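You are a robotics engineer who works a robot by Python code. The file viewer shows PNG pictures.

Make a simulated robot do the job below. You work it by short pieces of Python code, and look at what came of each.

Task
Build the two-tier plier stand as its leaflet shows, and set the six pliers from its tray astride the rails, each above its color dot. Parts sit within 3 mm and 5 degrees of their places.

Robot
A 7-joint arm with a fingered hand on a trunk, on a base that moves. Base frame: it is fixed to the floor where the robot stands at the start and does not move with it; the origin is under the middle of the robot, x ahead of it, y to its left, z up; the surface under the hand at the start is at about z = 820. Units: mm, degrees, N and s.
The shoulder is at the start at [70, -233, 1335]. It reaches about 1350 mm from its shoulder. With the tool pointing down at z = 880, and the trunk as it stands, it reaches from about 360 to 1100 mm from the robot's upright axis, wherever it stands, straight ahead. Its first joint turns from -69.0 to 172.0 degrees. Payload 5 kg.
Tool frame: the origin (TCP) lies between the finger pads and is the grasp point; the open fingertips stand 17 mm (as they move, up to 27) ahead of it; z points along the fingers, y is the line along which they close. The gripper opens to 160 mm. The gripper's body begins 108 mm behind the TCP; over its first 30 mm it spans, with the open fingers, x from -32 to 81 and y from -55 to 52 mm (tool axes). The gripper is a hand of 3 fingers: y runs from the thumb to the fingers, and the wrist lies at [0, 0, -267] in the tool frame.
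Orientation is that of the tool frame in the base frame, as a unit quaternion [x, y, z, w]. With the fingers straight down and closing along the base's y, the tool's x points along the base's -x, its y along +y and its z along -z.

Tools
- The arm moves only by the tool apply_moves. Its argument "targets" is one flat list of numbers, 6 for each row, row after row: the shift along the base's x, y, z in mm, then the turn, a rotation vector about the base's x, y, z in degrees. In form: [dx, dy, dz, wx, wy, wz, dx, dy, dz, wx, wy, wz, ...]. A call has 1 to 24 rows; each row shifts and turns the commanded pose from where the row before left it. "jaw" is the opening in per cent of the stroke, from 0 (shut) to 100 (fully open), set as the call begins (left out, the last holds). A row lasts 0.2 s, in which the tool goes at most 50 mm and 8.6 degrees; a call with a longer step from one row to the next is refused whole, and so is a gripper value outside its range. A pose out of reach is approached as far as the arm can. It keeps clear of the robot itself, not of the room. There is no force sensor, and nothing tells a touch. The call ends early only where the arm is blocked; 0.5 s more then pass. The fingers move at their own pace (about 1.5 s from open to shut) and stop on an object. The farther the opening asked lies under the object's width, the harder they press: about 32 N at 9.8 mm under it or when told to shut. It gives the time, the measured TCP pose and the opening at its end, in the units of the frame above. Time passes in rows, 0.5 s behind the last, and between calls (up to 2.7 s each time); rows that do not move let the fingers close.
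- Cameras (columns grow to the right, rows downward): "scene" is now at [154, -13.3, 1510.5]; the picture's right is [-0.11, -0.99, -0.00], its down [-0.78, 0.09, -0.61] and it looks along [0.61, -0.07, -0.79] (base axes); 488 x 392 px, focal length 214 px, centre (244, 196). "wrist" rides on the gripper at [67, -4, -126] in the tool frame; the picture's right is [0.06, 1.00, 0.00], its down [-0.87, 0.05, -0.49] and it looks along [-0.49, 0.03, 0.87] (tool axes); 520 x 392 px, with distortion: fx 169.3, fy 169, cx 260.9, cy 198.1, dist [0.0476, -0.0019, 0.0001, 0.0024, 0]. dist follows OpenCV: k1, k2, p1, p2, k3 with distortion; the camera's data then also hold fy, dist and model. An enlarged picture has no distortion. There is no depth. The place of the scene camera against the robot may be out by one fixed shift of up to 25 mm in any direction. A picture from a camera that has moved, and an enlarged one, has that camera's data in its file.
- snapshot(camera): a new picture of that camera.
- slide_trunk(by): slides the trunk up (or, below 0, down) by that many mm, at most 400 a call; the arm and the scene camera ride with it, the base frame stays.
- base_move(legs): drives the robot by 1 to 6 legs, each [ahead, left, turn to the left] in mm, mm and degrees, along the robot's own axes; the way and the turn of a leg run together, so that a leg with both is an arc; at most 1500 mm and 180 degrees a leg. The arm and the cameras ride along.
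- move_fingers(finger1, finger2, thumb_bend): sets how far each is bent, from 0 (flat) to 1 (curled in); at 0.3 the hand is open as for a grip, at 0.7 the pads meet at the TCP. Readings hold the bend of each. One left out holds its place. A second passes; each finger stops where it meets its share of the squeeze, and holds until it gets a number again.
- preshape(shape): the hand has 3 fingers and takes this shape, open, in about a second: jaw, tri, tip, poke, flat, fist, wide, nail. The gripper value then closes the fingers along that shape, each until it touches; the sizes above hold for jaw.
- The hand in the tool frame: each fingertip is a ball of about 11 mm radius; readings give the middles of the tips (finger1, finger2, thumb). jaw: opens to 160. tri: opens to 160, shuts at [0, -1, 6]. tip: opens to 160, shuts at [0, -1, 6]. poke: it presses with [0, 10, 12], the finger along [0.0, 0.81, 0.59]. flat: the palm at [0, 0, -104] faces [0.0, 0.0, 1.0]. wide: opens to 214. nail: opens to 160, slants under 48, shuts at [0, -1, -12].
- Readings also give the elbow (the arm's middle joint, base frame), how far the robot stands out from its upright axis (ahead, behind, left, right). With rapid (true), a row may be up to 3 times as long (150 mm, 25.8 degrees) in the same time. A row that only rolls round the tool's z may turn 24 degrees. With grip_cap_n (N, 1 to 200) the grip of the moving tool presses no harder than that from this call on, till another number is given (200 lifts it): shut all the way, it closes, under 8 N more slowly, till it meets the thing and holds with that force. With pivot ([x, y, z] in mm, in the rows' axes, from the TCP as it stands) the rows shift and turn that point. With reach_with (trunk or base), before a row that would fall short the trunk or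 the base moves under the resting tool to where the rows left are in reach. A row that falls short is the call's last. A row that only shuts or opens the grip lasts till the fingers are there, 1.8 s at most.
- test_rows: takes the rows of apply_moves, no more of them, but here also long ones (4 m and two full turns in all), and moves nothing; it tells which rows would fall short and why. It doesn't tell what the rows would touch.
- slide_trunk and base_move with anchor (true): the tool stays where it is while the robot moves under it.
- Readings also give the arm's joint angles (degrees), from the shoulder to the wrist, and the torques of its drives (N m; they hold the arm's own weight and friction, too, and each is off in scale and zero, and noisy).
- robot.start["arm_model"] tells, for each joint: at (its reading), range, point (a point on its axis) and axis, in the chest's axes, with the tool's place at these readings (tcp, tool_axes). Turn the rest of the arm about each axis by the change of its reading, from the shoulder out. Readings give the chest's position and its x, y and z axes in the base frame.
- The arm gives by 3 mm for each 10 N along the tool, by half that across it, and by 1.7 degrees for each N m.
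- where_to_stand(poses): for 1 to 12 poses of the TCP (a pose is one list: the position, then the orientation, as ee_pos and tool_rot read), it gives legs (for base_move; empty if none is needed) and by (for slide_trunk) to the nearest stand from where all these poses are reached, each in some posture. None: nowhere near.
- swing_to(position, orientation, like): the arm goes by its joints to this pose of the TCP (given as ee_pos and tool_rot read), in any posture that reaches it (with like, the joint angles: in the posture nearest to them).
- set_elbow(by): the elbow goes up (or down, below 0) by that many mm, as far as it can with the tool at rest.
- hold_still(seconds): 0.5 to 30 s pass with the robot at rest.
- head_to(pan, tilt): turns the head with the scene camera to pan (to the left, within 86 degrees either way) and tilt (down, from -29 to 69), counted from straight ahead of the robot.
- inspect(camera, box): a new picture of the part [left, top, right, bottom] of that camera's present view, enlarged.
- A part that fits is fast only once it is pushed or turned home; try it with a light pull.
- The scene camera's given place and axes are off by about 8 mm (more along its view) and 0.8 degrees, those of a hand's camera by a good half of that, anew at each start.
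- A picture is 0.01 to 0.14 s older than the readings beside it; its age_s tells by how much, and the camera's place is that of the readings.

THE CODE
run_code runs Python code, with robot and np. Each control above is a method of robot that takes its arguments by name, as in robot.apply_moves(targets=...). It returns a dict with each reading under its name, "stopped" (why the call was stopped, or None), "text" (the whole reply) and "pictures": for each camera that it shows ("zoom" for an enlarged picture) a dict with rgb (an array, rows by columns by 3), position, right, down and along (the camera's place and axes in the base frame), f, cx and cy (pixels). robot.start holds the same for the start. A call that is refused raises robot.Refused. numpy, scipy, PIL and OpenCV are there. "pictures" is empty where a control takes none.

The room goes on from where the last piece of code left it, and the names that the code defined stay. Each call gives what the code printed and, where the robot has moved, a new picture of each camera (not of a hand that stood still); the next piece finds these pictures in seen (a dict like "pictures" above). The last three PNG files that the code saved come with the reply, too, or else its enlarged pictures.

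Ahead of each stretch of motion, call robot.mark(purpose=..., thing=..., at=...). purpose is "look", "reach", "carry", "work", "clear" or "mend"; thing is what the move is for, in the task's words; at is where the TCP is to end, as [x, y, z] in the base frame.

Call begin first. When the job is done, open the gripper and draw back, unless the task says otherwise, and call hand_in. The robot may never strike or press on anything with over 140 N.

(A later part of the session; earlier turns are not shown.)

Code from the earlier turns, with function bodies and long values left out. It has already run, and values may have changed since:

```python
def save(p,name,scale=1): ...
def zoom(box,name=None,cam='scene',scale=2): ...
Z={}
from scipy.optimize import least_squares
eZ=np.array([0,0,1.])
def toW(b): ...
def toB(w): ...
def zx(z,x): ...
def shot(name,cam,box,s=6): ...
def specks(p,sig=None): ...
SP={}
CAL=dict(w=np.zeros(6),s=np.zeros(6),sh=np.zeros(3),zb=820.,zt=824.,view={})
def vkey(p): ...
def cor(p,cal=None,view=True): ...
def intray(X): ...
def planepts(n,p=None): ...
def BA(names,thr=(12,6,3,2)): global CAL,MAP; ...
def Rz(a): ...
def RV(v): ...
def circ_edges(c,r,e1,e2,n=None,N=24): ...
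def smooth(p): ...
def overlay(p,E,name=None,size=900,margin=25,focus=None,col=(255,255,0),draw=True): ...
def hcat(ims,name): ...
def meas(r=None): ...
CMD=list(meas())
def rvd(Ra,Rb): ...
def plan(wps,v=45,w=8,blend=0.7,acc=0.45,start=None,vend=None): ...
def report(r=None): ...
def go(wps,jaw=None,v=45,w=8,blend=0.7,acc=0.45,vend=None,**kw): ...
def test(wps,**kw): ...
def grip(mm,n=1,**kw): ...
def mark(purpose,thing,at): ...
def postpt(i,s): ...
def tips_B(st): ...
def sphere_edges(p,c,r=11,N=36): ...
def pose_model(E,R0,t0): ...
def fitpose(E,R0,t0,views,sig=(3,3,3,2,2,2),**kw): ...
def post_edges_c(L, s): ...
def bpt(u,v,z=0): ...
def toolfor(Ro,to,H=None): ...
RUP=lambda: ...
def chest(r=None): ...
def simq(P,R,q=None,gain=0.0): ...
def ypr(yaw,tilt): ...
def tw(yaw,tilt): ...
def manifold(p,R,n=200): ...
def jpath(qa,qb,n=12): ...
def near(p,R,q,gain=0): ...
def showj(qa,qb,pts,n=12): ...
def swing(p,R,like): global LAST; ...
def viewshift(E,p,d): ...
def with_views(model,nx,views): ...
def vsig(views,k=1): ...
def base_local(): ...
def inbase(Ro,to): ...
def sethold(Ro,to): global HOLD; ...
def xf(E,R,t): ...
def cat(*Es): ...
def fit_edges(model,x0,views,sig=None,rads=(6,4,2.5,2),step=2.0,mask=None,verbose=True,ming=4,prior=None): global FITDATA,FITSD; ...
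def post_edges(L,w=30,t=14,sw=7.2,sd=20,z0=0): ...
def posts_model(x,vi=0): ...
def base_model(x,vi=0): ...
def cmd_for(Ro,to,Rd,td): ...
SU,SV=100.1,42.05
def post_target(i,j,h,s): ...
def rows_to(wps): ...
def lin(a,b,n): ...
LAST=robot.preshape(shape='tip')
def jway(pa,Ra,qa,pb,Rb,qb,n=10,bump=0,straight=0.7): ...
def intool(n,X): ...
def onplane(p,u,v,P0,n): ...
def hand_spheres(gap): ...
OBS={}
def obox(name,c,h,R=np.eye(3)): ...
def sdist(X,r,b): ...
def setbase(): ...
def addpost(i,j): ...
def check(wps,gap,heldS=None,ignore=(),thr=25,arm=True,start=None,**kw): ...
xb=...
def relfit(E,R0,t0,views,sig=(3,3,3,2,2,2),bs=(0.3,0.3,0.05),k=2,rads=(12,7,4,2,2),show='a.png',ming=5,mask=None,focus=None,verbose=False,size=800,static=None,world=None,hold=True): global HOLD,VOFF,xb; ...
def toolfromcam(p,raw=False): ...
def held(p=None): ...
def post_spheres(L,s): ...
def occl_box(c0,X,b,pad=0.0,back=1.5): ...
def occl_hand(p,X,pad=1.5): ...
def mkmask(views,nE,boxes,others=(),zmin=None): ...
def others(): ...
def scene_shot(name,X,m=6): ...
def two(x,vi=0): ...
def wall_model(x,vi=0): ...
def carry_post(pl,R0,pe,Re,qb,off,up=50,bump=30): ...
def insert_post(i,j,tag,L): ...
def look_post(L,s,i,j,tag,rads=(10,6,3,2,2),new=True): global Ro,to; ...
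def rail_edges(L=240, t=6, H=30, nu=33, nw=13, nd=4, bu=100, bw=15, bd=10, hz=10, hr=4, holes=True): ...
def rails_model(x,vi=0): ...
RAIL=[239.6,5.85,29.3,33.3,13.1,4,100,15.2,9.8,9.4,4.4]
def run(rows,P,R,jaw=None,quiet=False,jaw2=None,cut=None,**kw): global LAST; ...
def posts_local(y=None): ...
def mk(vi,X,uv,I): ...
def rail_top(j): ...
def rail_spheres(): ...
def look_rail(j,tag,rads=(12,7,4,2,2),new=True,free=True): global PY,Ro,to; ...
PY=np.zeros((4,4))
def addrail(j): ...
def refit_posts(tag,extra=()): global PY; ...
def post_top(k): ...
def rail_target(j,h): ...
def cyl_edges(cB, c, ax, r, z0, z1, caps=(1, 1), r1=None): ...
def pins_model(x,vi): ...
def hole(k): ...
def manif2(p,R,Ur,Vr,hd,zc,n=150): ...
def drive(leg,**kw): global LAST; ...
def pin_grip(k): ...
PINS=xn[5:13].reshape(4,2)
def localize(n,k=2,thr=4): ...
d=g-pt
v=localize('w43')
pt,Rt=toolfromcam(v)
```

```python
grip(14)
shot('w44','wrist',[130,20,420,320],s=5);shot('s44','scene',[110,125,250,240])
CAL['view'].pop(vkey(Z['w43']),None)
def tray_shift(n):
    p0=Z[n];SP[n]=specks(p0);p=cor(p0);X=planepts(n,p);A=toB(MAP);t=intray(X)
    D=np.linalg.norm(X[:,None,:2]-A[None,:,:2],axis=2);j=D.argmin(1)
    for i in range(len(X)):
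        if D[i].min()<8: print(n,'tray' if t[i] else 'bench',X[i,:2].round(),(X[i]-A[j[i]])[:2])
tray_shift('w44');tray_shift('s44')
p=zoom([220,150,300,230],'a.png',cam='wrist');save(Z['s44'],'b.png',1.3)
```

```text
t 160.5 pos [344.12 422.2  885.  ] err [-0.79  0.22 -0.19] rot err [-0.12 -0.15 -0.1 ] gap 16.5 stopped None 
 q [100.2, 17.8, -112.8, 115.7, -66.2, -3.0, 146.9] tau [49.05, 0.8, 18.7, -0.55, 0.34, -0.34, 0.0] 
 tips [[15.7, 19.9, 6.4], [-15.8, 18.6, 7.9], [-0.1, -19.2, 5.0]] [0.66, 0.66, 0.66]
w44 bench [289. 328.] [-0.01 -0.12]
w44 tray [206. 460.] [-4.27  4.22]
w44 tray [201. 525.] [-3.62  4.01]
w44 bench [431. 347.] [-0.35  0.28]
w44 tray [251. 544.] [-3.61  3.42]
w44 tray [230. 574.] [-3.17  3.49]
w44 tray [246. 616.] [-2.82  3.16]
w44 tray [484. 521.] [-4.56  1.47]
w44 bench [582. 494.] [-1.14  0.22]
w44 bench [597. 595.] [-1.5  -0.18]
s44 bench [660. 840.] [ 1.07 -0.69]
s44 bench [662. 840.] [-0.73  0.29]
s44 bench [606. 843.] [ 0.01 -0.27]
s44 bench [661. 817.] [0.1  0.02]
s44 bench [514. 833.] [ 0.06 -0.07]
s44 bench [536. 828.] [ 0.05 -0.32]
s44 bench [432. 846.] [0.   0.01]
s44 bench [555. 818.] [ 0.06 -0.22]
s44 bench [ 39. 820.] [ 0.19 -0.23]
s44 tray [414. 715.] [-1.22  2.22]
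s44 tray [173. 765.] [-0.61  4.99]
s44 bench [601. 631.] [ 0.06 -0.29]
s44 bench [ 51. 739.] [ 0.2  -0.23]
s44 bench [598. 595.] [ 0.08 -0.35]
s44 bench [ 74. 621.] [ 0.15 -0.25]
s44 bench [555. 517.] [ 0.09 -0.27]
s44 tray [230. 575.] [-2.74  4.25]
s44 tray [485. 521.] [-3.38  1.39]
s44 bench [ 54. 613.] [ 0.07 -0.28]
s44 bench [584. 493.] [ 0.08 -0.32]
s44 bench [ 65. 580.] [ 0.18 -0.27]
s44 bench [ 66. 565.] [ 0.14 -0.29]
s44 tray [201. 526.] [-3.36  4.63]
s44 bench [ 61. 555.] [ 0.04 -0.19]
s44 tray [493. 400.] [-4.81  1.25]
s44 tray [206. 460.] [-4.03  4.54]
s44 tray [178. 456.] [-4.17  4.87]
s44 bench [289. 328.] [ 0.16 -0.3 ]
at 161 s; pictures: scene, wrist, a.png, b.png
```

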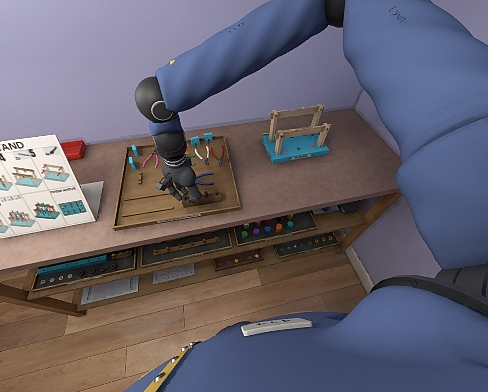

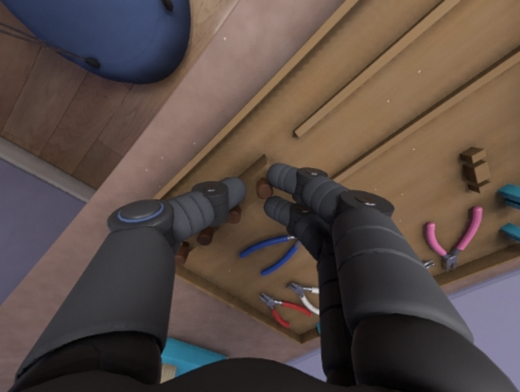

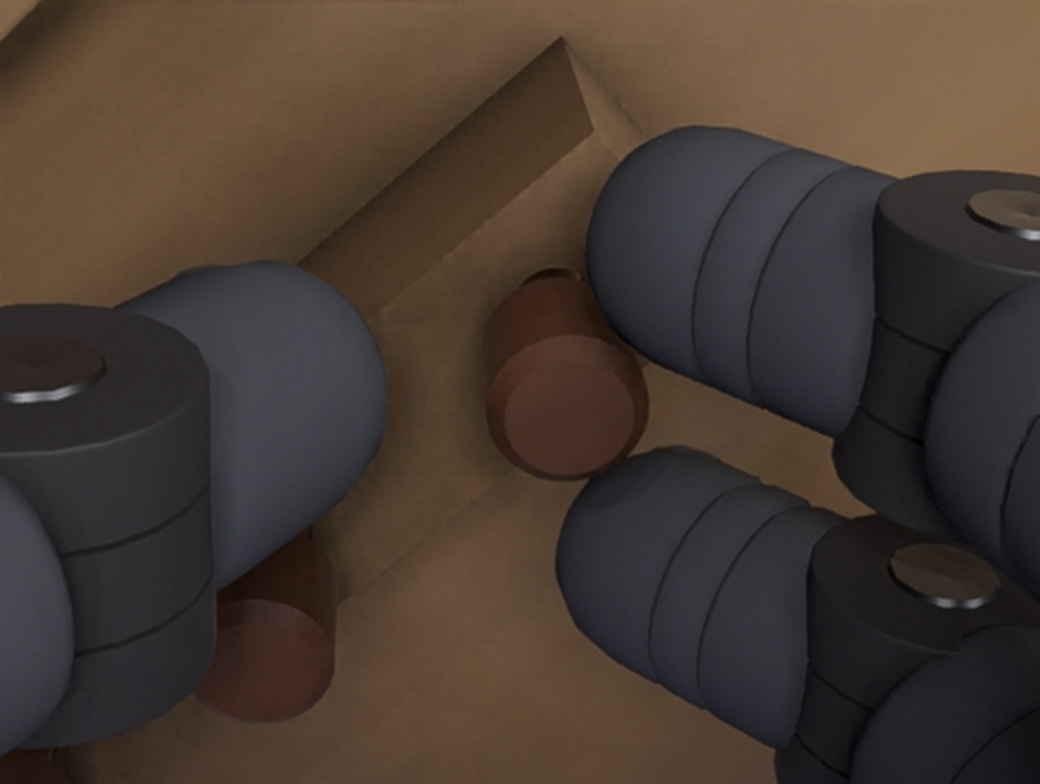

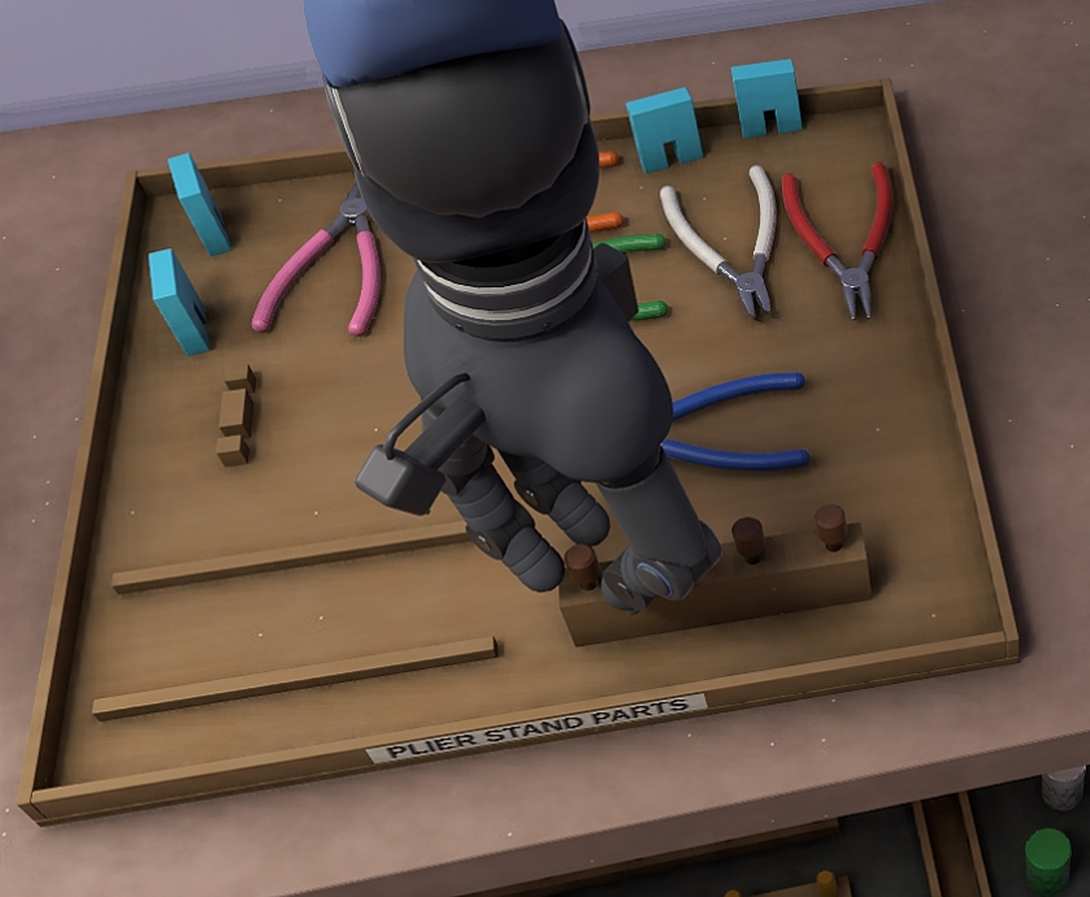

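```python
def move_tray(n):
    global MAP,PINS
    p=cor(Z[n]);X=planepts(n,p);A=toB(MAP);t=intray(X);D=np.linalg.norm(X[:,None,:2]-A[None,:,:2],axis=2);j=D.argmin(1);ok=D.min(1)<8
    d0=np.median((X-A[j])[ok&~t][:,:2],axis=0);a=A[j[ok&t],:2];b=X[ok&t,:2]-d0
    s=least_squares(lambda v:((a-[313,574])@Rz(v[2])[:2,:2].T+[313,574]+v[:2]-b).ravel(),[0,0,0.]);v=s.x;print('tray moved',v,'rms',s.fun.std())
    f=lambda P:(P-[313,574])@Rz(v[2])[:2,:2].T+[313,574]+v[:2]
    tr=MAP[:,2]>823;A[tr,:2]=f(A[tr,:2]);MAP=toW(A);PINS=f(PINS)
    for k in OBS:
        if k.startswith(('t','bar','div','pin','block')): c,h,R=OBS[k];OBS[k]=(np.r_[f(c[:2]),c[2]],h,Rz(v[2])@R)
    return v
TRAYMOVE=move_tray('s44');print(PINS)
v=localize('w44');pt,Rt=toolfromcam(v);print('tool',pt,'pin in tool',Rt.T@(np.array([*PINS[0],880.3])-pt))
views=[v]
def onepin(x,vi=0):
    cB=toB(views[vi]['position']);return cyl_edges(cB,np.array([x[0],x[1],883.9]),[0,0,1],6.95,-14.4,-1.85)
y=fit_edges(onepin,PINS[0],views,rads=(8,4,2),ming=3,step=1,mask=lambda vi,X,uv,I:~occl_hand(v,X,0));overlay(v,onepin(y),'a.png',600)
d=np.array([*y,880.3])-Rt@[0,4.0,5.3]-pt;print(d)
```

```text
tray moved [-2.83  3.65 -0.65] rms 0.03272118616737042
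[[338.09 428.23]
 [376.02 427.59]
 [413.98 426.95]
 [451.92 426.28]]
localize w44 10 specks [ 0.19 -0.08  0.4 ] [ 0.05 -0.05 -0.13] med px 0.20
tool [345.75 422.4  885.67] pin in tool [1.29 9.16 5.99]
x [338.47 427.68] 
sd [0.03 0.04] 
 n/med [(63, 0.41)]
[-4.21  2.21 -0.35]
at 161 s; pictures: a.png
```

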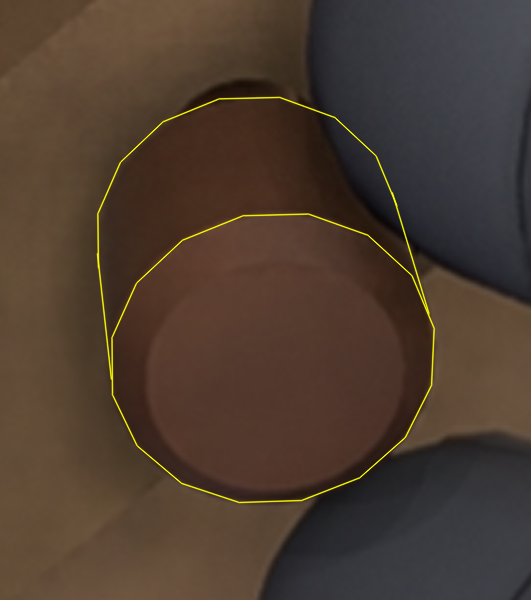

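```python
go([(CMD[0]+d,None)],v=10,acc=1)
def fingers(a,b,c):
    global LAST
    LAST=robot.move_fingers(finger1=float(a),finger2=float(b),thumb_bend=float(c));report()
fingers(0.70,0.70,0.70)
p=zoom([220,150,300,230],'a.png',cam='wrist');shot('w45','wrist',[130,20,420,320],s=5)
v=localize('w45');pt,Rt=toolfromcam(v);print('tool',pt,'pin in tool',Rt.T@(np.array([*y,880.3])-pt))
```

```text
t 161.1 pos [341.03 424.6  885.5 ] err [0.32 0.41 0.65] rot err [-0.19 -0.24  0.01] gap 15.8 stopped None 
 q [100.1, 17.4, -112.7, 115.1, -66.3, -2.8, 146.8] tau [47.8, -0.39, 17.46, -2.06, 0.27, 0.11, 0.07] 
 tips [[14.7, 18.3, 6.2], [-14.6, 17.9, 6.3], [-0.1, -19.2, 5.0]] [0.66, 0.67, 0.66]
t 162.4 pos [341.35 424.75 885.7 ] err [0.64 0.56 0.85] rot err [-0.12 -0.15 -0.1 ] gap 11.3 stopped None 
 q [100.1, 17.4, -112.7, 115.1, -66.3, -2.8, 146.8] tau [48.88, 0.62, 17.32, -1.14, 0.44, -0.28, 0.03] 
 tips [[14.8, 10.0, 6.9], [-14.5, 10.5, 7.7], [-0.1, -11.1, 5.7]] [0.7, 0.7, 0.7]
localize w45 10 specks [-0.51  0.63  0.13] [ 0.03  0.02 -0.03] med px 0.20
tool [341.72 424.62 885.71] pin in tool [0.14 4.09 5.7 ]
at 162 s; pictures: scene, wrist, a.png
```

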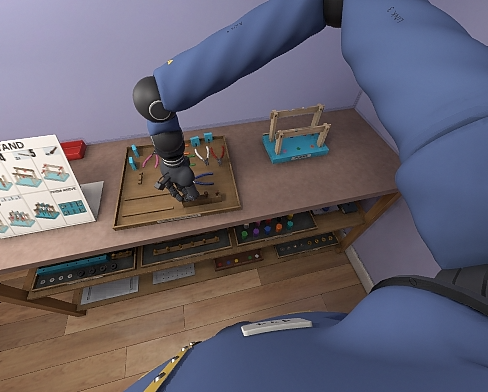

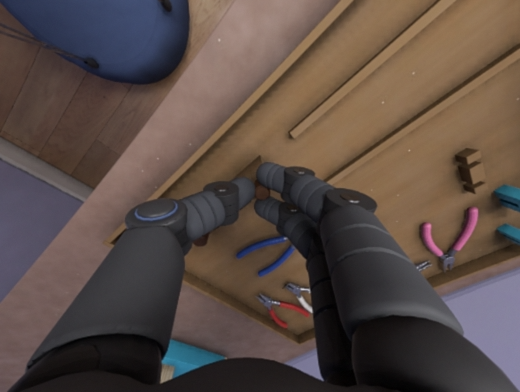

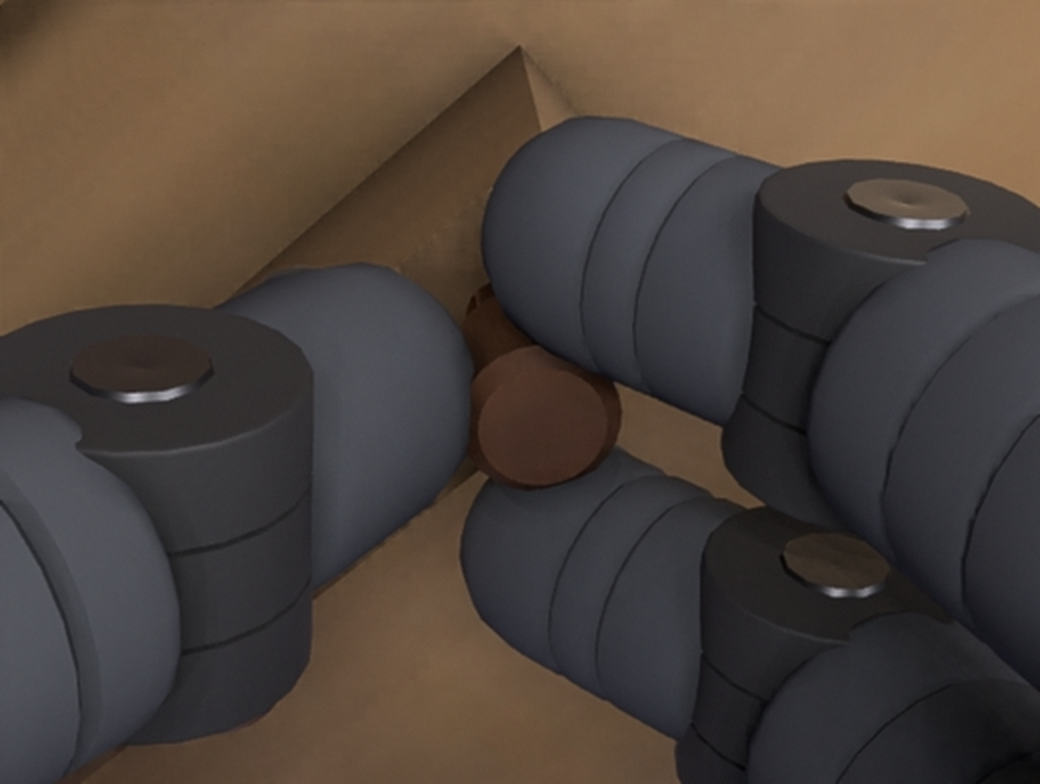

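```python
mark('carry','pin',hole(2))
go([(CMD[0]+[0,0,52],None)],v=22,vend=0.7)
p=zoom([220,130,300,230],'a.png',cam='wrist');shot('w46','wrist',[200,110,320,240],s=6)
scene_shot('s46',np.array([[320,400,850],[400,450,850],[320,400,980],[400,450,980.]]),8);save(Z['s46'],'b.png',2.5)
```

```text
t 163.7 pos [340.12 425.99 938.5 ] err [-0.58  1.8   1.65] rot err [-0.21 -0.08 -0.1 ] gap 11.2 stopped None 
 q [103.0, 18.2, -110.2, 116.3, -68.3, 0.6, 147.7] tau [49.6, -0.44, 17.07, -0.46, 0.51, -0.08, 0.05] 
 tips [[14.8, 10.0, 6.9], [-15.8, 10.0, 5.9], [-0.1, -11.1, 5.7]] [0.7, 0.7, 0.7]
at 164 s; pictures: scene, wrist, a.png, b.png
```

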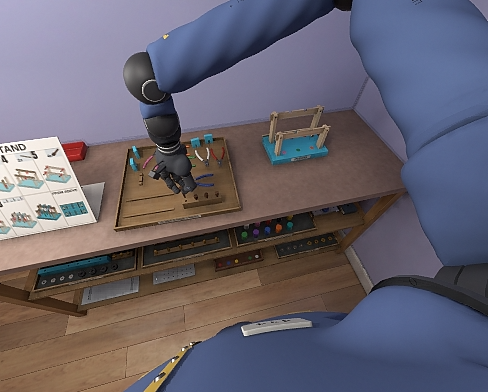

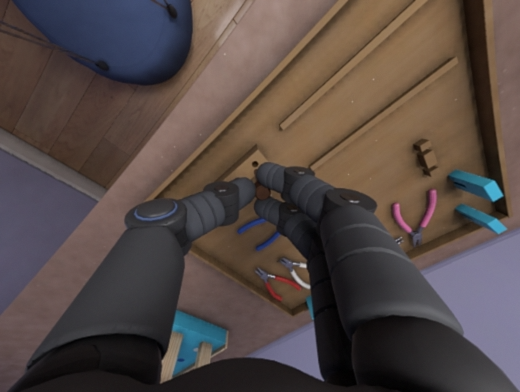

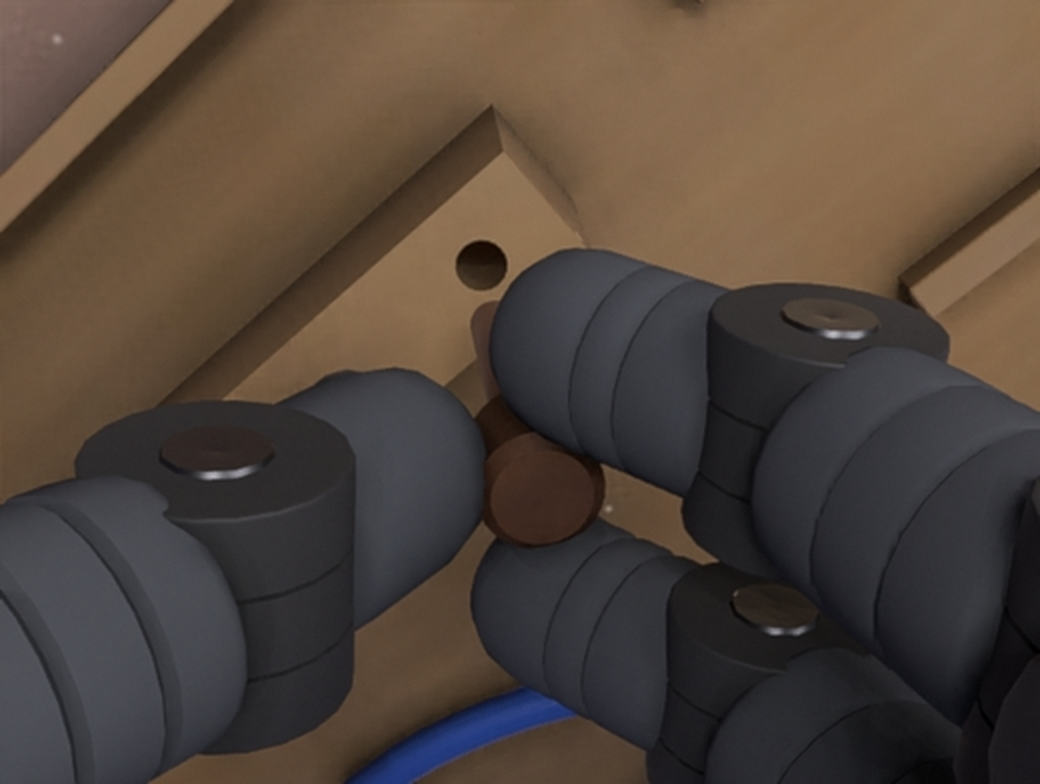

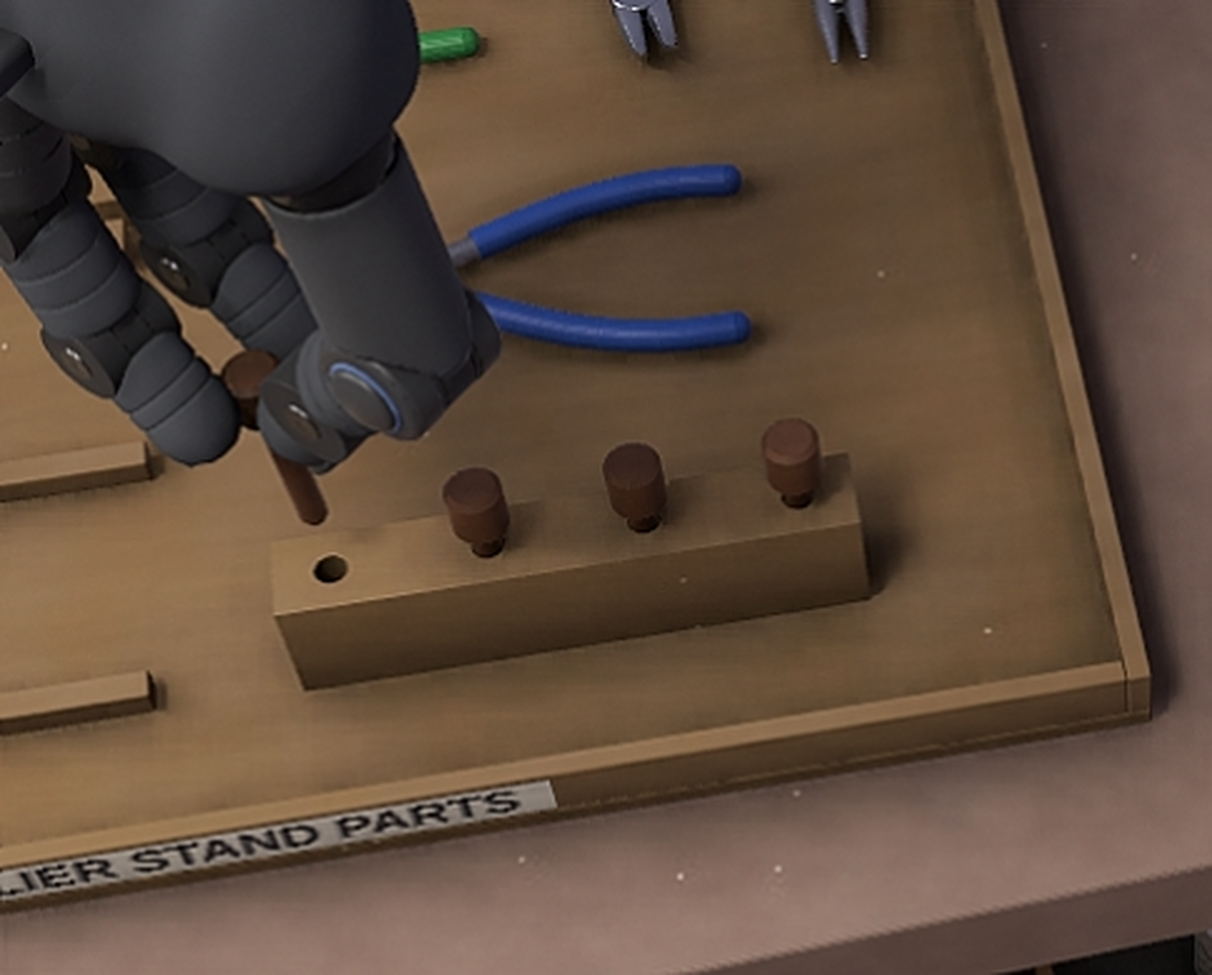

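```python
PIN=dict(rs=3.6,L=44.,rt=2.4,ct=3.)
def pin_edges(cB,c,a,P=None):
    P=P or PIN
    return cat(cyl_edges(cB,c,a,6.95,-12.5,0),cyl_edges(cB,c,a,5.5,-14.2,-14.1,(2,0))[2:2],cyl_edges(cB,c,a,P['rs'],0.5,P['L']-P['ct'],(0,0)),cyl_edges(cB,c,a,P['rs'],P['L']-P['ct'],P['L'],(0,1),r1=P['rt']))
def pin_mask(views,nE,c,a,extra=None):
    def mask(vi,X,uv,I):
        p=views[vi];c0=toB(p['position']);bad=occl_hand(p,X,0.5)
        # shaft hidden by the head
        d=X-c0;L=np.linalg.norm(d,axis=1);d/=L[:,None]
        for s in(-11,-7,-3):
            q=c+a*s-c0;t=d@q;bad|=(np.sqrt(np.maximum(q@q-t*t,0))<7.3)&(t<L)&(((X-c)@a>0.4)|(I>=nE))
        for s in np.arange(0,PIN['L'],3):
            q=c+a*s-c0;t=d@q;bad|=(np.sqrt(np.maximum(q@q-t*t,0))<PIN['rs']+1)&(t<L)&(I>=nE)
        if extra: bad|=extra(vi,X,uv,I,c0)
        return ~bad
    return mask
views=[localize('w46'),localize('s46')]
pt,Rt=toolfromcam(views[0]);c0_=pt+Rt@[0.1,4.1,5.7]+[0,0,-10.8];a0=-eZ
def m(x,vi):
    return pin_edges(toB(views[vi]['position']),c0_+x[:3],RV([x[3],x[4],0])@a0,dict(rs=x[5],L=x[6],rt=x[7],ct=x[8]))
nE=len(m(np.r_[0,0,0,0,0,3.6,44,2.4,3],0))
M=with_views(m,9,views)
x=fit_edges(M,np.r_[0,0,0,0,0,3.6,44,2.4,3,np.zeros(12)],views,sig=np.r_[1,1,1,3,3,.5,2,.5,1,vsig(views)],rads=(8,5,3,2),ming=3,step=1,mask=pin_mask(views,nE,c0_,a0))
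hcat([overlay(views[i],M(x,i),None,800) for i in(0,1)],'a.png')
```

```text
no specks
localize s46 2 specks [ 0.    0.24 -0.04] [ 0.   -0.01  0.02] med px 0.14
x [-0.44  0.71 -0.1   0.7  -1.17  3.38 43.91  2.79  2.29  0.04  0.08 -0.05  0.    0.01  0.   -0.3   0.06  0.12  0.02  0.03  0.03] 
sd [0.41 0.48 0.69 0.28 0.16 0.07 0.7  0.24 0.85 0.36 0.37 0.38 0.07 0.07 0.07 0.6  0.64 0.66 0.05 0.06 0.07] 
 n/med [(38, 0.66), (99, 0.46)]
at 164 s; pictures: a.png
```

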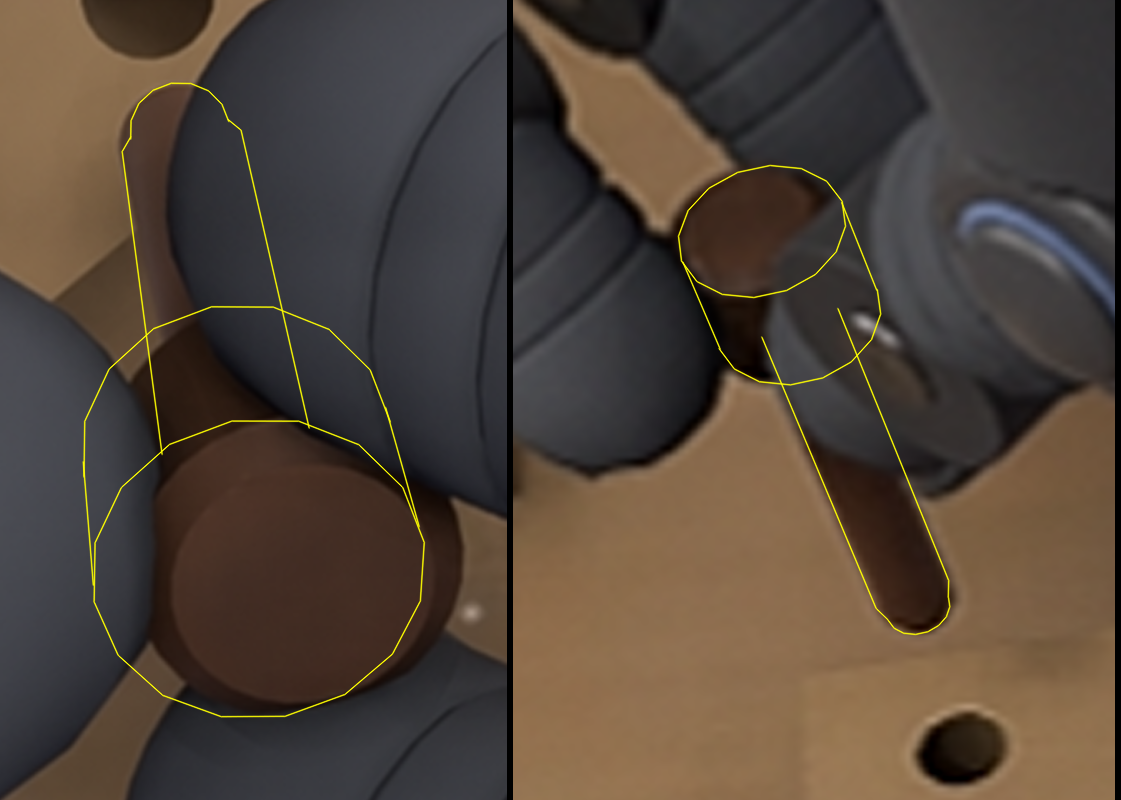

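```python
def perp(a):
    e1=np.cross(a,[0.31,0.53,0.79]);e1/=np.linalg.norm(e1);return e1,np.cross(a,e1)
def pin_edges(cB,c,a,P=None):
    P=P or PIN;e1,e2=perp(a)
    return cat(cyl_edges(cB,c,a,6.95,-12.6,0),circ_edges(c-a*14.1,5.5,e1,e2,-a,16),cyl_edges(cB,c,a,P['rs'],0.5,P['L']-P['ct'],(0,0)),cyl_edges(cB,c,a,P['rs'],P['L']-P['ct'],P['L'],(0,1),r1=P['rt']))
c0_=pt+Rt@[0.1,5.8,5.7]+[0,0,-10.8];a0=RV(Rt@[2,0,0])@-eZ
x0=np.r_[0,0,0,0,0,3.5,44,2.5,2.5];nE=len(m(x0,0))
x=fit_edges(M,np.r_[x0,np.zeros(12)],views,sig=np.r_[1,1,1,3,3,.3,2,.5,1,vsig(views)],rads=(10,6,3,2),ming=2,step=0.7,mask=pin_mask(views,nE,c0_,a0))
hcat([overlay(views[i],M(x,i),None,800) for i in(0,1)],'a.png')
c_,a_=c0_+x[:3],RV([x[3],x[4],0])@a0;print(Rt.T@(c_-pt),Rt.T@a_)
```

```text
x [-0.4  -0.04  0.5   1.02 -1.37  3.31 42.55  3.1   1.93 -0.03  0.02  0.13 -0.01 -0.    0.   -0.16 -0.06 -0.16 -0.01  0.02  0.02] 
sd [0.39 0.4  0.44 0.17 0.09 0.05 0.46 0.15 0.9  0.36 0.36 0.37 0.07 0.07 0.07 0.59 0.64 0.65 0.05 0.06 0.07] 
 n/med [(139, 0.13), (195, 0.18)]
[ 0.4   5.37 15.99] [-0.03 -0.11  0.99]
at 164 s; pictures: a.png
```

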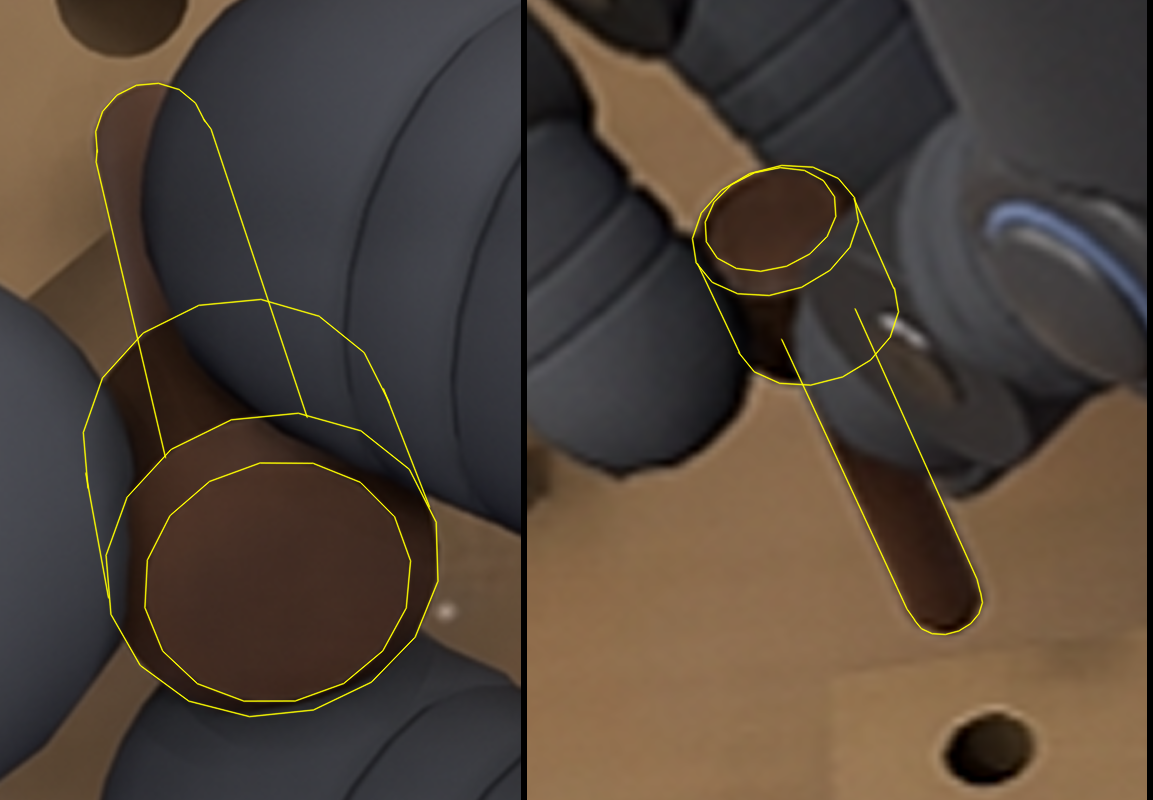

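```python
PIN=dict(rs=3.42,L=43.8)
def pin_edges(cB,c,a,P=None):
    P=P or PIN;e1,e2=perp(a);r=P['rs'];ct=c+a*(P['L']-r)
    d=ct-cB;d/=np.linalg.norm(d);u=a-d*(a@d);u/=np.linalg.norm(u);w=np.cross(d,u);t=np.linspace(-np.pi/2,np.pi/2,7);rr=r*2/(1+np.cos(np.pi/12))
    Pp=ct+rr*(np.cos(t)[:,None]*u+np.sin(t)[:,None]*w)
    return cat(cyl_edges(cB,c,a,6.95,-12.6,0),circ_edges(c-a*14.1,5.5,e1,e2,-a,16),cyl_edges(cB,c,a,r,0.5,P['L']-r,(0,0)),[(Pp[i],Pp[i+1],-d,-d) for i in range(6)])
HP=(Rt.T@(c_-pt),Rt.T@a_)
def align(a,b):
    v=np.cross(a,b);s=np.linalg.norm(v);return RV(v/max(s,1e-9)*np.degrees(np.arctan2(s,a@b)))
def pin_tool(k,dist,roll):
    # dist: shoulder to the post's face
    ax=Rz(xb[3])@[0,1,0];R=Rz(xb[3])@RV([0,-roll,0])@zx([0,1,0],[0,0,1]);R=align(R@HP[1],ax)@R
    return hole(k)-ax*dist-R@HP[0],R
def pin_spheres(): return np.array([[*(HP[0]+HP[1]*s),3.5 if s>0 else 7] for s in(-7,5,12,19,26,33,40)])
views=[cor(Z['s39']),cor(Z['w39'])]
def stand_local(): return cat(base_local(),posts_local(PY),xf(rail_edges(*RAIL,holes=False),np.eye(3),np.array([0.3,-SV-.2,rail_top(-1)])),xf(rail_edges(*RAIL,holes=False),np.eye(3),np.array([0.6,SV-.2,rail_top(1)])))
def stand_occl(X,I,c0,off=0):
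    nb=len(base_local());n1=len(posts_local())//4;nr=len(rail_edges(*RAIL,holes=False));J=I-off-nb;bad=np.zeros(len(X),bool)
    for k,n in enumerate(['post-1-1','post1-1','post-11','post11']): bad|=~((J>=k*n1)&(J<(k+1)*n1))&occl_box(c0,X,OBS[n],0.8,2)
    for k,n in enumerate(['srail-1','srail1']): bad|=~((J>=4*n1+k*nr)&(J<4*n1+(k+1)*nr))&occl_box(c0,X,OBS[n],0.8,2)
    for n in OBS:
        if n.startswith(('spin','sdiv','splier')): bad|=occl_box(c0,X,OBS[n],1,-1)
    return bad
def setstand():
    setbase()
    for j in(-1,1):
        addrail(j)
        for i in(-1,1): addpost(i,j)
SL=stand_local();M=with_views(lambda x,vi:xf(SL,Rz(x[3]),x[:3]),4,views)
x=fit_edges(M,np.r_[xb[:4],np.zeros(12)],views,sig=np.r_[2,2,.3,.5,vsig(views,.5)],mask=lambda vi,X,uv,I:~(stand_occl(X,I,toB(views[vi]['position']))|occl_hand(views[vi],X)),rads=(8,4,2,2))
xb[:4]=x[:4];setstand();OBS.pop('pin0')
p0,R0=CMD
pe,Re=pin_tool(2,44+10,10);ph,Rh=pin_tool(2,0,10)
check([(ph,Rh)],0,start=[pe,Re],thr=30)
qb=[63,65,-115,124,73,-44,133]
def pin_carry(pe,Re,qb,bump=60):
    pm=pe+[0,-60,25]
    return jway(CMD[0]+[0,0,20],CMD[1],LAST['joint angles'],pm,Re,qb,n=10,bump=bump,straight=0.8)+[(pe+[0,-20,4],Re),(pe,Re)]
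wp=pin_carry(pe,Re,qb)
check(wp,0,pin_spheres(),thr=50,w=8.4);t=test(wp+[(ph,Rh)],w=8.4)
for p,r in wp: print(p.round(),r[:,2],r[:,0])
```

```text
x [840.57 652.72 848.7    1.59   0.19   0.66  -1.09  -0.03  -0.08  -0.    -0.06  -0.22   0.05  -0.11  -0.06   0.04] 
sd [0.2  0.19 0.16 0.02 0.27 0.26 0.25 0.02 0.01 0.02 0.18 0.18 0.16 0.01 0.01 0.03] 
 n/med [(1832, 0.28), (1465, 0.57)]
3 rows; nearest (mm,row,part): {'post-11': (-0.0, 3, 2), 'post-1-1': (3.0, 0.25, 2), 'srail-1': (3.7, 0.25, 2), 'srail1': (10.5, 3, 3)}
24 rows; nearest (mm,row,part): {'post-1-1': (3.0, 24, 2), 'srail-1': (3.1, 24, 2), 'post-11': (10.9, 24, 99), 'block': (20.1, 0.25, 99), 'srail1': (22.9, 24, 99), 'pin1': (25.4, 0.25, 99)}
25 rows: every row is in reach
fingertips at the last pose, as now bent (base frame): [[958.0, -275.0, 997.0], [961.0, -279.0, 968.0], [949.0, -259.0, 979.0]]
[357. 427. 975.] [-0.36 -0.05 -0.93] [-0.63 -0.72  0.28]
[375. 433. 998.] [-0.63 -0.08 -0.77] [-0.53 -0.68  0.5 ]
[ 399.  443. 1022.] [-0.83 -0.04 -0.56] [-0.42 -0.62  0.66]
[ 430.  459. 1042.] [-0.94  0.09 -0.33] [-0.32 -0.55  0.77]
[ 468.  478. 1056.] [-0.95  0.28 -0.13] [-0.25 -0.49  0.84]
[ 512.  498. 1061.] [-0.87  0.5   0.03] [-0.21 -0.42  0.88]
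[ 563.  517. 1057.] [-0.7   0.71  0.11] [-0.2  -0.34  0.92]
[ 619.  533. 1045.] [-0.47  0.87  0.13] [-0.19 -0.25  0.95]
[ 677.  543. 1027.] [-0.2   0.97  0.11] [-0.19 -0.15  0.97]
[ 735.  547. 1006.] [0.07 1.   0.05] [-0.17 -0.04  0.98]
[735. 587. 985.] [0.07 1.   0.05] [-0.17 -0.04  0.98]
[735. 607. 981.] [0.07 1.   0.05] [-0.17 -0.04  0.98]
at 164 s; pictures: scene, wrist
```

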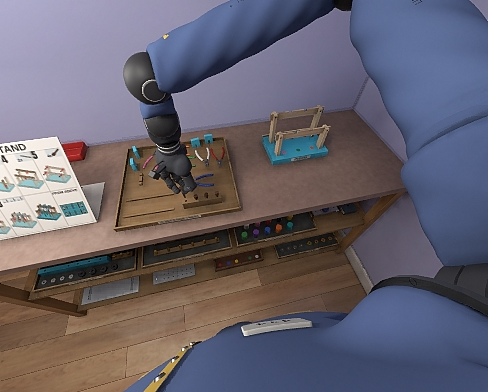

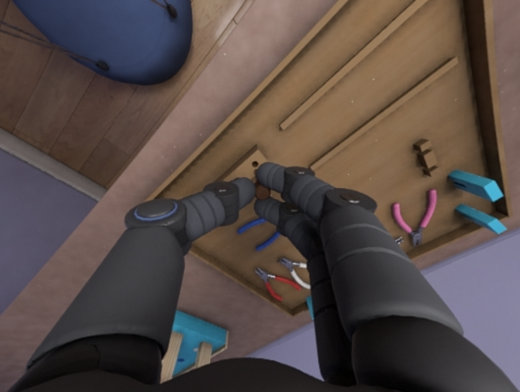

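```python
for roll in(16,22,28):
    pe,Re=pin_tool(2,54,roll);ph,Rh=pin_tool(2,0,roll);check([(ph,Rh)],0,start=[pe,Re],thr=20);check([(ph-[0,50,-5],Rh)],14,start=[ph,Rh],thr=20)
ROLL=22
pe,Re=pin_tool(2,54,ROLL)
wp=pin_carry(pe+[0,0,3],Re,qb);wp[-2]=(pe+[0,-18,12],Re)
check(wp,0,pin_spheres(),thr=30,w=8.4);t=test(wp+[pin_tool(2,0,ROLL)],w=8.4)
assert 'every row is in reach' in t['text']
go(wp,w=8.4,vend=0.25)
shot('w47','wrist',[170,60,350,290],s=6);scene_shot('s47',xf(SL,Rz(xb[3]),xb[:3])[:,0])
save(Z['w47'],'a.png',0.8);save(Z['s47'],'b.png',2.2)
```

```text
3 rows; nearest (mm,row,part): {'post-11': (0.2, 3, 2), 'post-1-1': (4.0, 0.25, 2), 'srail-1': (4.9, 0.25, 2), 'srail1': (10.5, 3, 3)}
3 rows; nearest (mm,row,part): {'post-11': (6.7, 0.25, 2), 'srail-1': (9.8, 0.25, 12), 'post-1-1': (11.4, 2.25, 2), 'srail1': (13.8, 0.25, 3)}
3 rows; nearest (mm,row,part): {'post-11': (0.5, 3, 2), 'post-1-1': (5.2, 0.25, 2), 'srail-1': (5.8, 0.75, 3), 'srail1': (10.5, 3, 3)}
3 rows; nearest (mm,row,part): {'post-11': (7.3, 0.25, 1), 'srail-1': (10.9, 2, 3), 'post-1-1': (13.3, 2, 2), 'srail1': (13.6, 0.25, 3)}
3 rows; nearest (mm,row,part): {'post-11': (1.0, 3, 2), 'srail-1': (2.5, 0.75, 3), 'post-1-1': (6.7, 0.5, 2), 'srail1': (10.5, 3, 3)}
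3 rows; nearest (mm,row,part): {'srail-1': (7.2, 2, 3), 'post-11': (7.5, 0.25, 1), 'srail1': (13.5, 0.25, 3), 'post-1-1': (14.7, 2.25, 3)}
24 rows; nearest (mm,row,part): {'srail-1': (7.9, 24, 2), 'post-1-1': (8.2, 24, 2), 'post-11': (10.9, 24, 99), 'block': (20.1, 0.25, 99), 'srail1': (22.9, 24, 99), 'pin1': (25.3, 0.25, 99)}
25 rows: every row is in reach
fingertips at the last pose, as now bent (base frame): [[957.0, -272.0, 997.0], [963.0, -282.0, 970.0], [949.0, -261.0, 975.0]]
t 170.3 pos [736.51 605.75 980.9 ] err [ 0.69 -1.37 -2.07] rot err [-0.35  0.25  0.09] gap 11.0 stopped None 
 q [26.5, 57.8, -71.6, 121.9, 71.9, -33.9, 93.7] tau [27.79, 23.88, 12.67, 12.5, 1.69, 1.41, -0.05] 
 tips [[14.8, 10.0, 6.9], [-14.6, 8.4, 6.3], [-0.1, -11.1, 5.7]] [0.7, 0.7, 0.7]
at 170 s; pictures: scene, wrist, a.png, b.png
```

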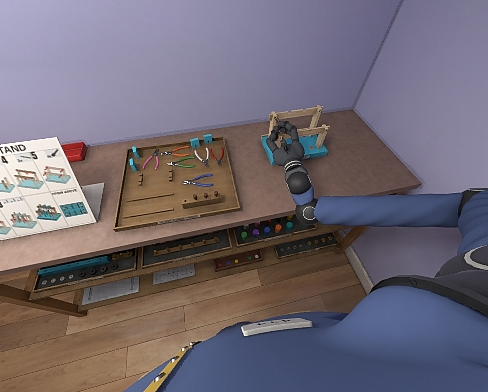

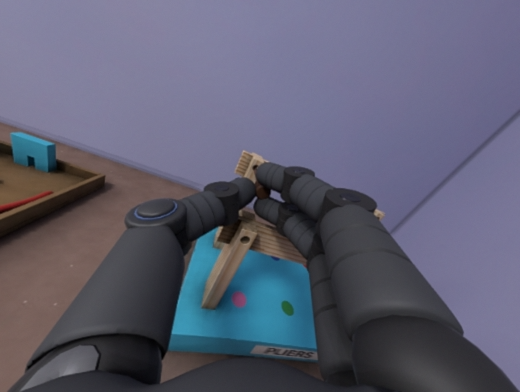

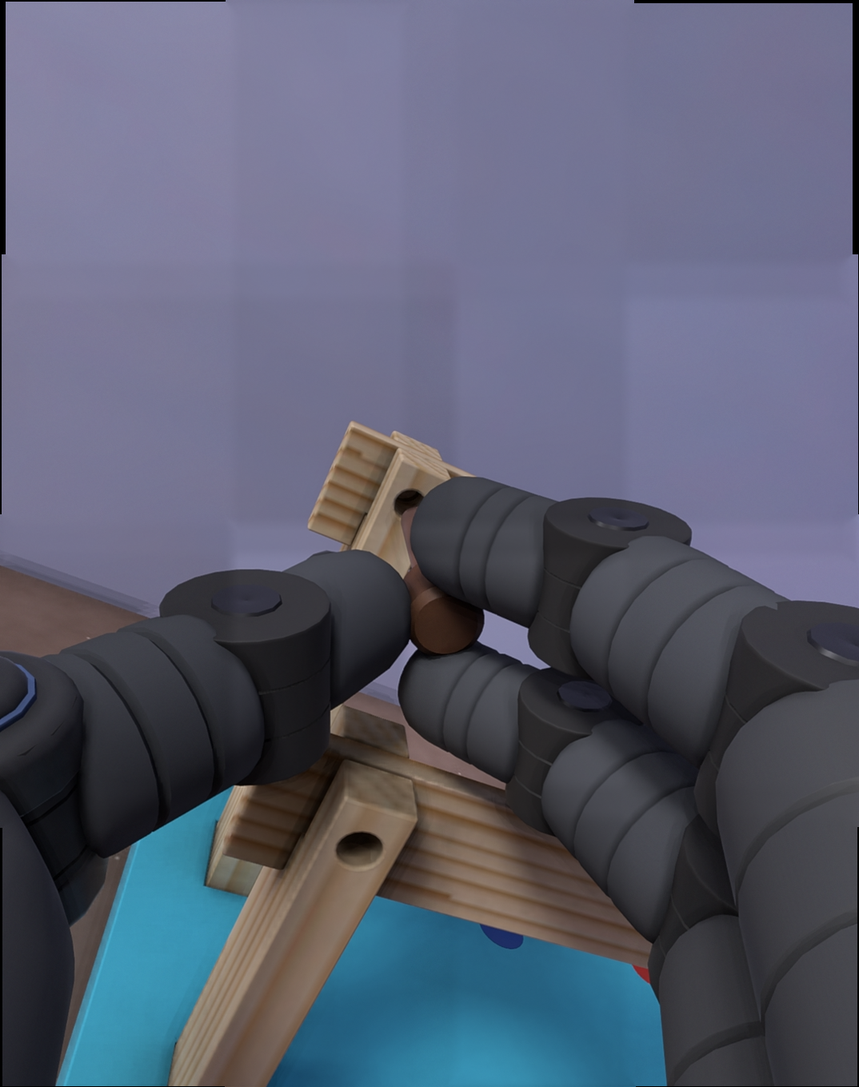

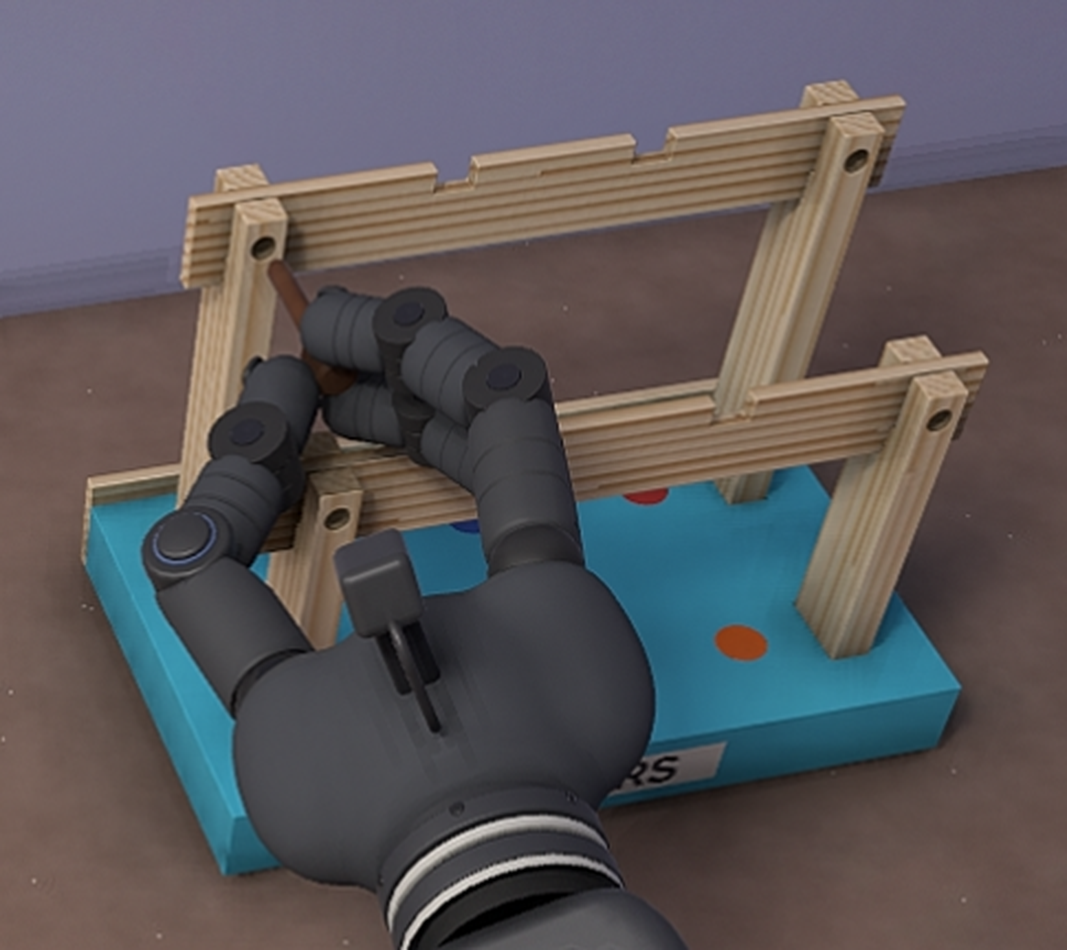

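```python
def look_pin(k,tag,new=True,rads=(10,6,3,2,2),sig=(0.8,0.8,0.8,2,2),bs=(0.3,0.3,0.05)):
    global HP,pc,pa_,xb
    SL=stand_local()
    if new: shot('w'+tag,'wrist',[175,115,345,335],s=6);scene_shot('s'+tag,xf(SL,Rz(xb[3]),xb[:3])[:,0])
    views=[cor(Z['w'+tag]),cor(Z['s'+tag])];pt,Rt=toolfromcam(views[0]);c0_=pt+Rt@HP[0];a0=Rt@HP[1]
    # pin parameters are relative to the hand camera, so the wrist view's offset does not move it there
    def pinpose(x):
        c=c0_+x[:3];a=RV([x[3],0,x[4]])@a0;cw=toB(views[0]['position']);D=RV(x[11:14]);return cw+D.T@(c-cw-x[8:11]),D.T@a
    def M(x,vi):
        c,a=pinpose(x);p=views[vi]
        return viewshift(cat(pin_edges(toB(p['position']),c,a),xf(SL,Rz(xb[3]+x[7]),xb[:3]+[x[5],x[6],0])),p,x[8+6*vi:14+6*vi])
    nE=len(pin_edges(np.zeros(3),c0_,a0));hz=hole(k);ax=Rz(xb[3])@[0,1,0]
    def extra(vi,X,uv,I,c0): return stand_occl(X,I,c0,nE)|((I<nE)&((X-hz)@ax>-0.5))
    x=fit_edges(M,np.zeros(20),views,sig=np.r_[sig,bs,vsig(views,2)],rads=rads,ming=2.5,step=1.2,mask=pin_mask(views,nE,c0_,a0,extra),verbose=False)
    pc,pa_=pinpose(x);HP=(Rt.T@(c0_+x[:3]-pt),Rt.T@RV([x[3],0,x[4]])@a0)
    f=[pc-pa_*16,pc+pa_*46,hz+[12,0,12],hz-[12,0,12],hz+[-12,0,12],hz+[12,0,-12]]
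    hcat([overlay(views[i],M(x,i),None,750,focus=f,margin=25) for i in(0,1)],'a.png')
    xb=xb+np.r_[x[5],x[6],0,x[7],np.zeros(10)];hz=hole(k);Rb=Rz(xb[3])
    print('in hand',x[:5],'base',x[5:8],'views',x[8:].reshape(2,6).round(2).tolist(),[(int((d[0]<nE).sum()),round(float(np.median(abs(e[d[0]<nE]))),2),round(float(np.median(abs(e[d[0]>=nE]))),2)) for d,e in zip(*FITDATA)])
    a=Rb.T@pa_;print('tip',Rb.T@(pc+pa_*(PIN['L']-2)-hz)+[0,2,0],'shoulder',Rb.T@(pc-hz),'axis deg',np.degrees(a[[0,2]]),'HP',HP)
def pin_cmd(k,dist,off=(0,0,0)):
    ax=Rz(xb[3])@[0,1,0];D=align(pa_,ax);return hole(k)+off-ax*dist+D@(CMD[0]-pc),D@CMD[1]
look_pin(2,'47',new=False)
```

```text
in hand [0.11 0.04 0.64 0.01 0.19] base [-0.2   0.1  -0.12] views [[-1.55, 0.5, -2.02, 0.44, -0.08, -0.78], [0.25, 0.74, -1.33, -0.06, -0.15, 0.02]] [(64, 0.19, 0.56), (86, 0.85, 0.28)]
tip [  0.45 -12.53   1.43] shoulder [  1.3  -56.32   1.89] axis deg [-1.16 -0.63] HP (array([ 0.95,  5.71, 16.08]), array([-0.03, -0.11,  0.99]))
at 170 s; pictures: a.png
```

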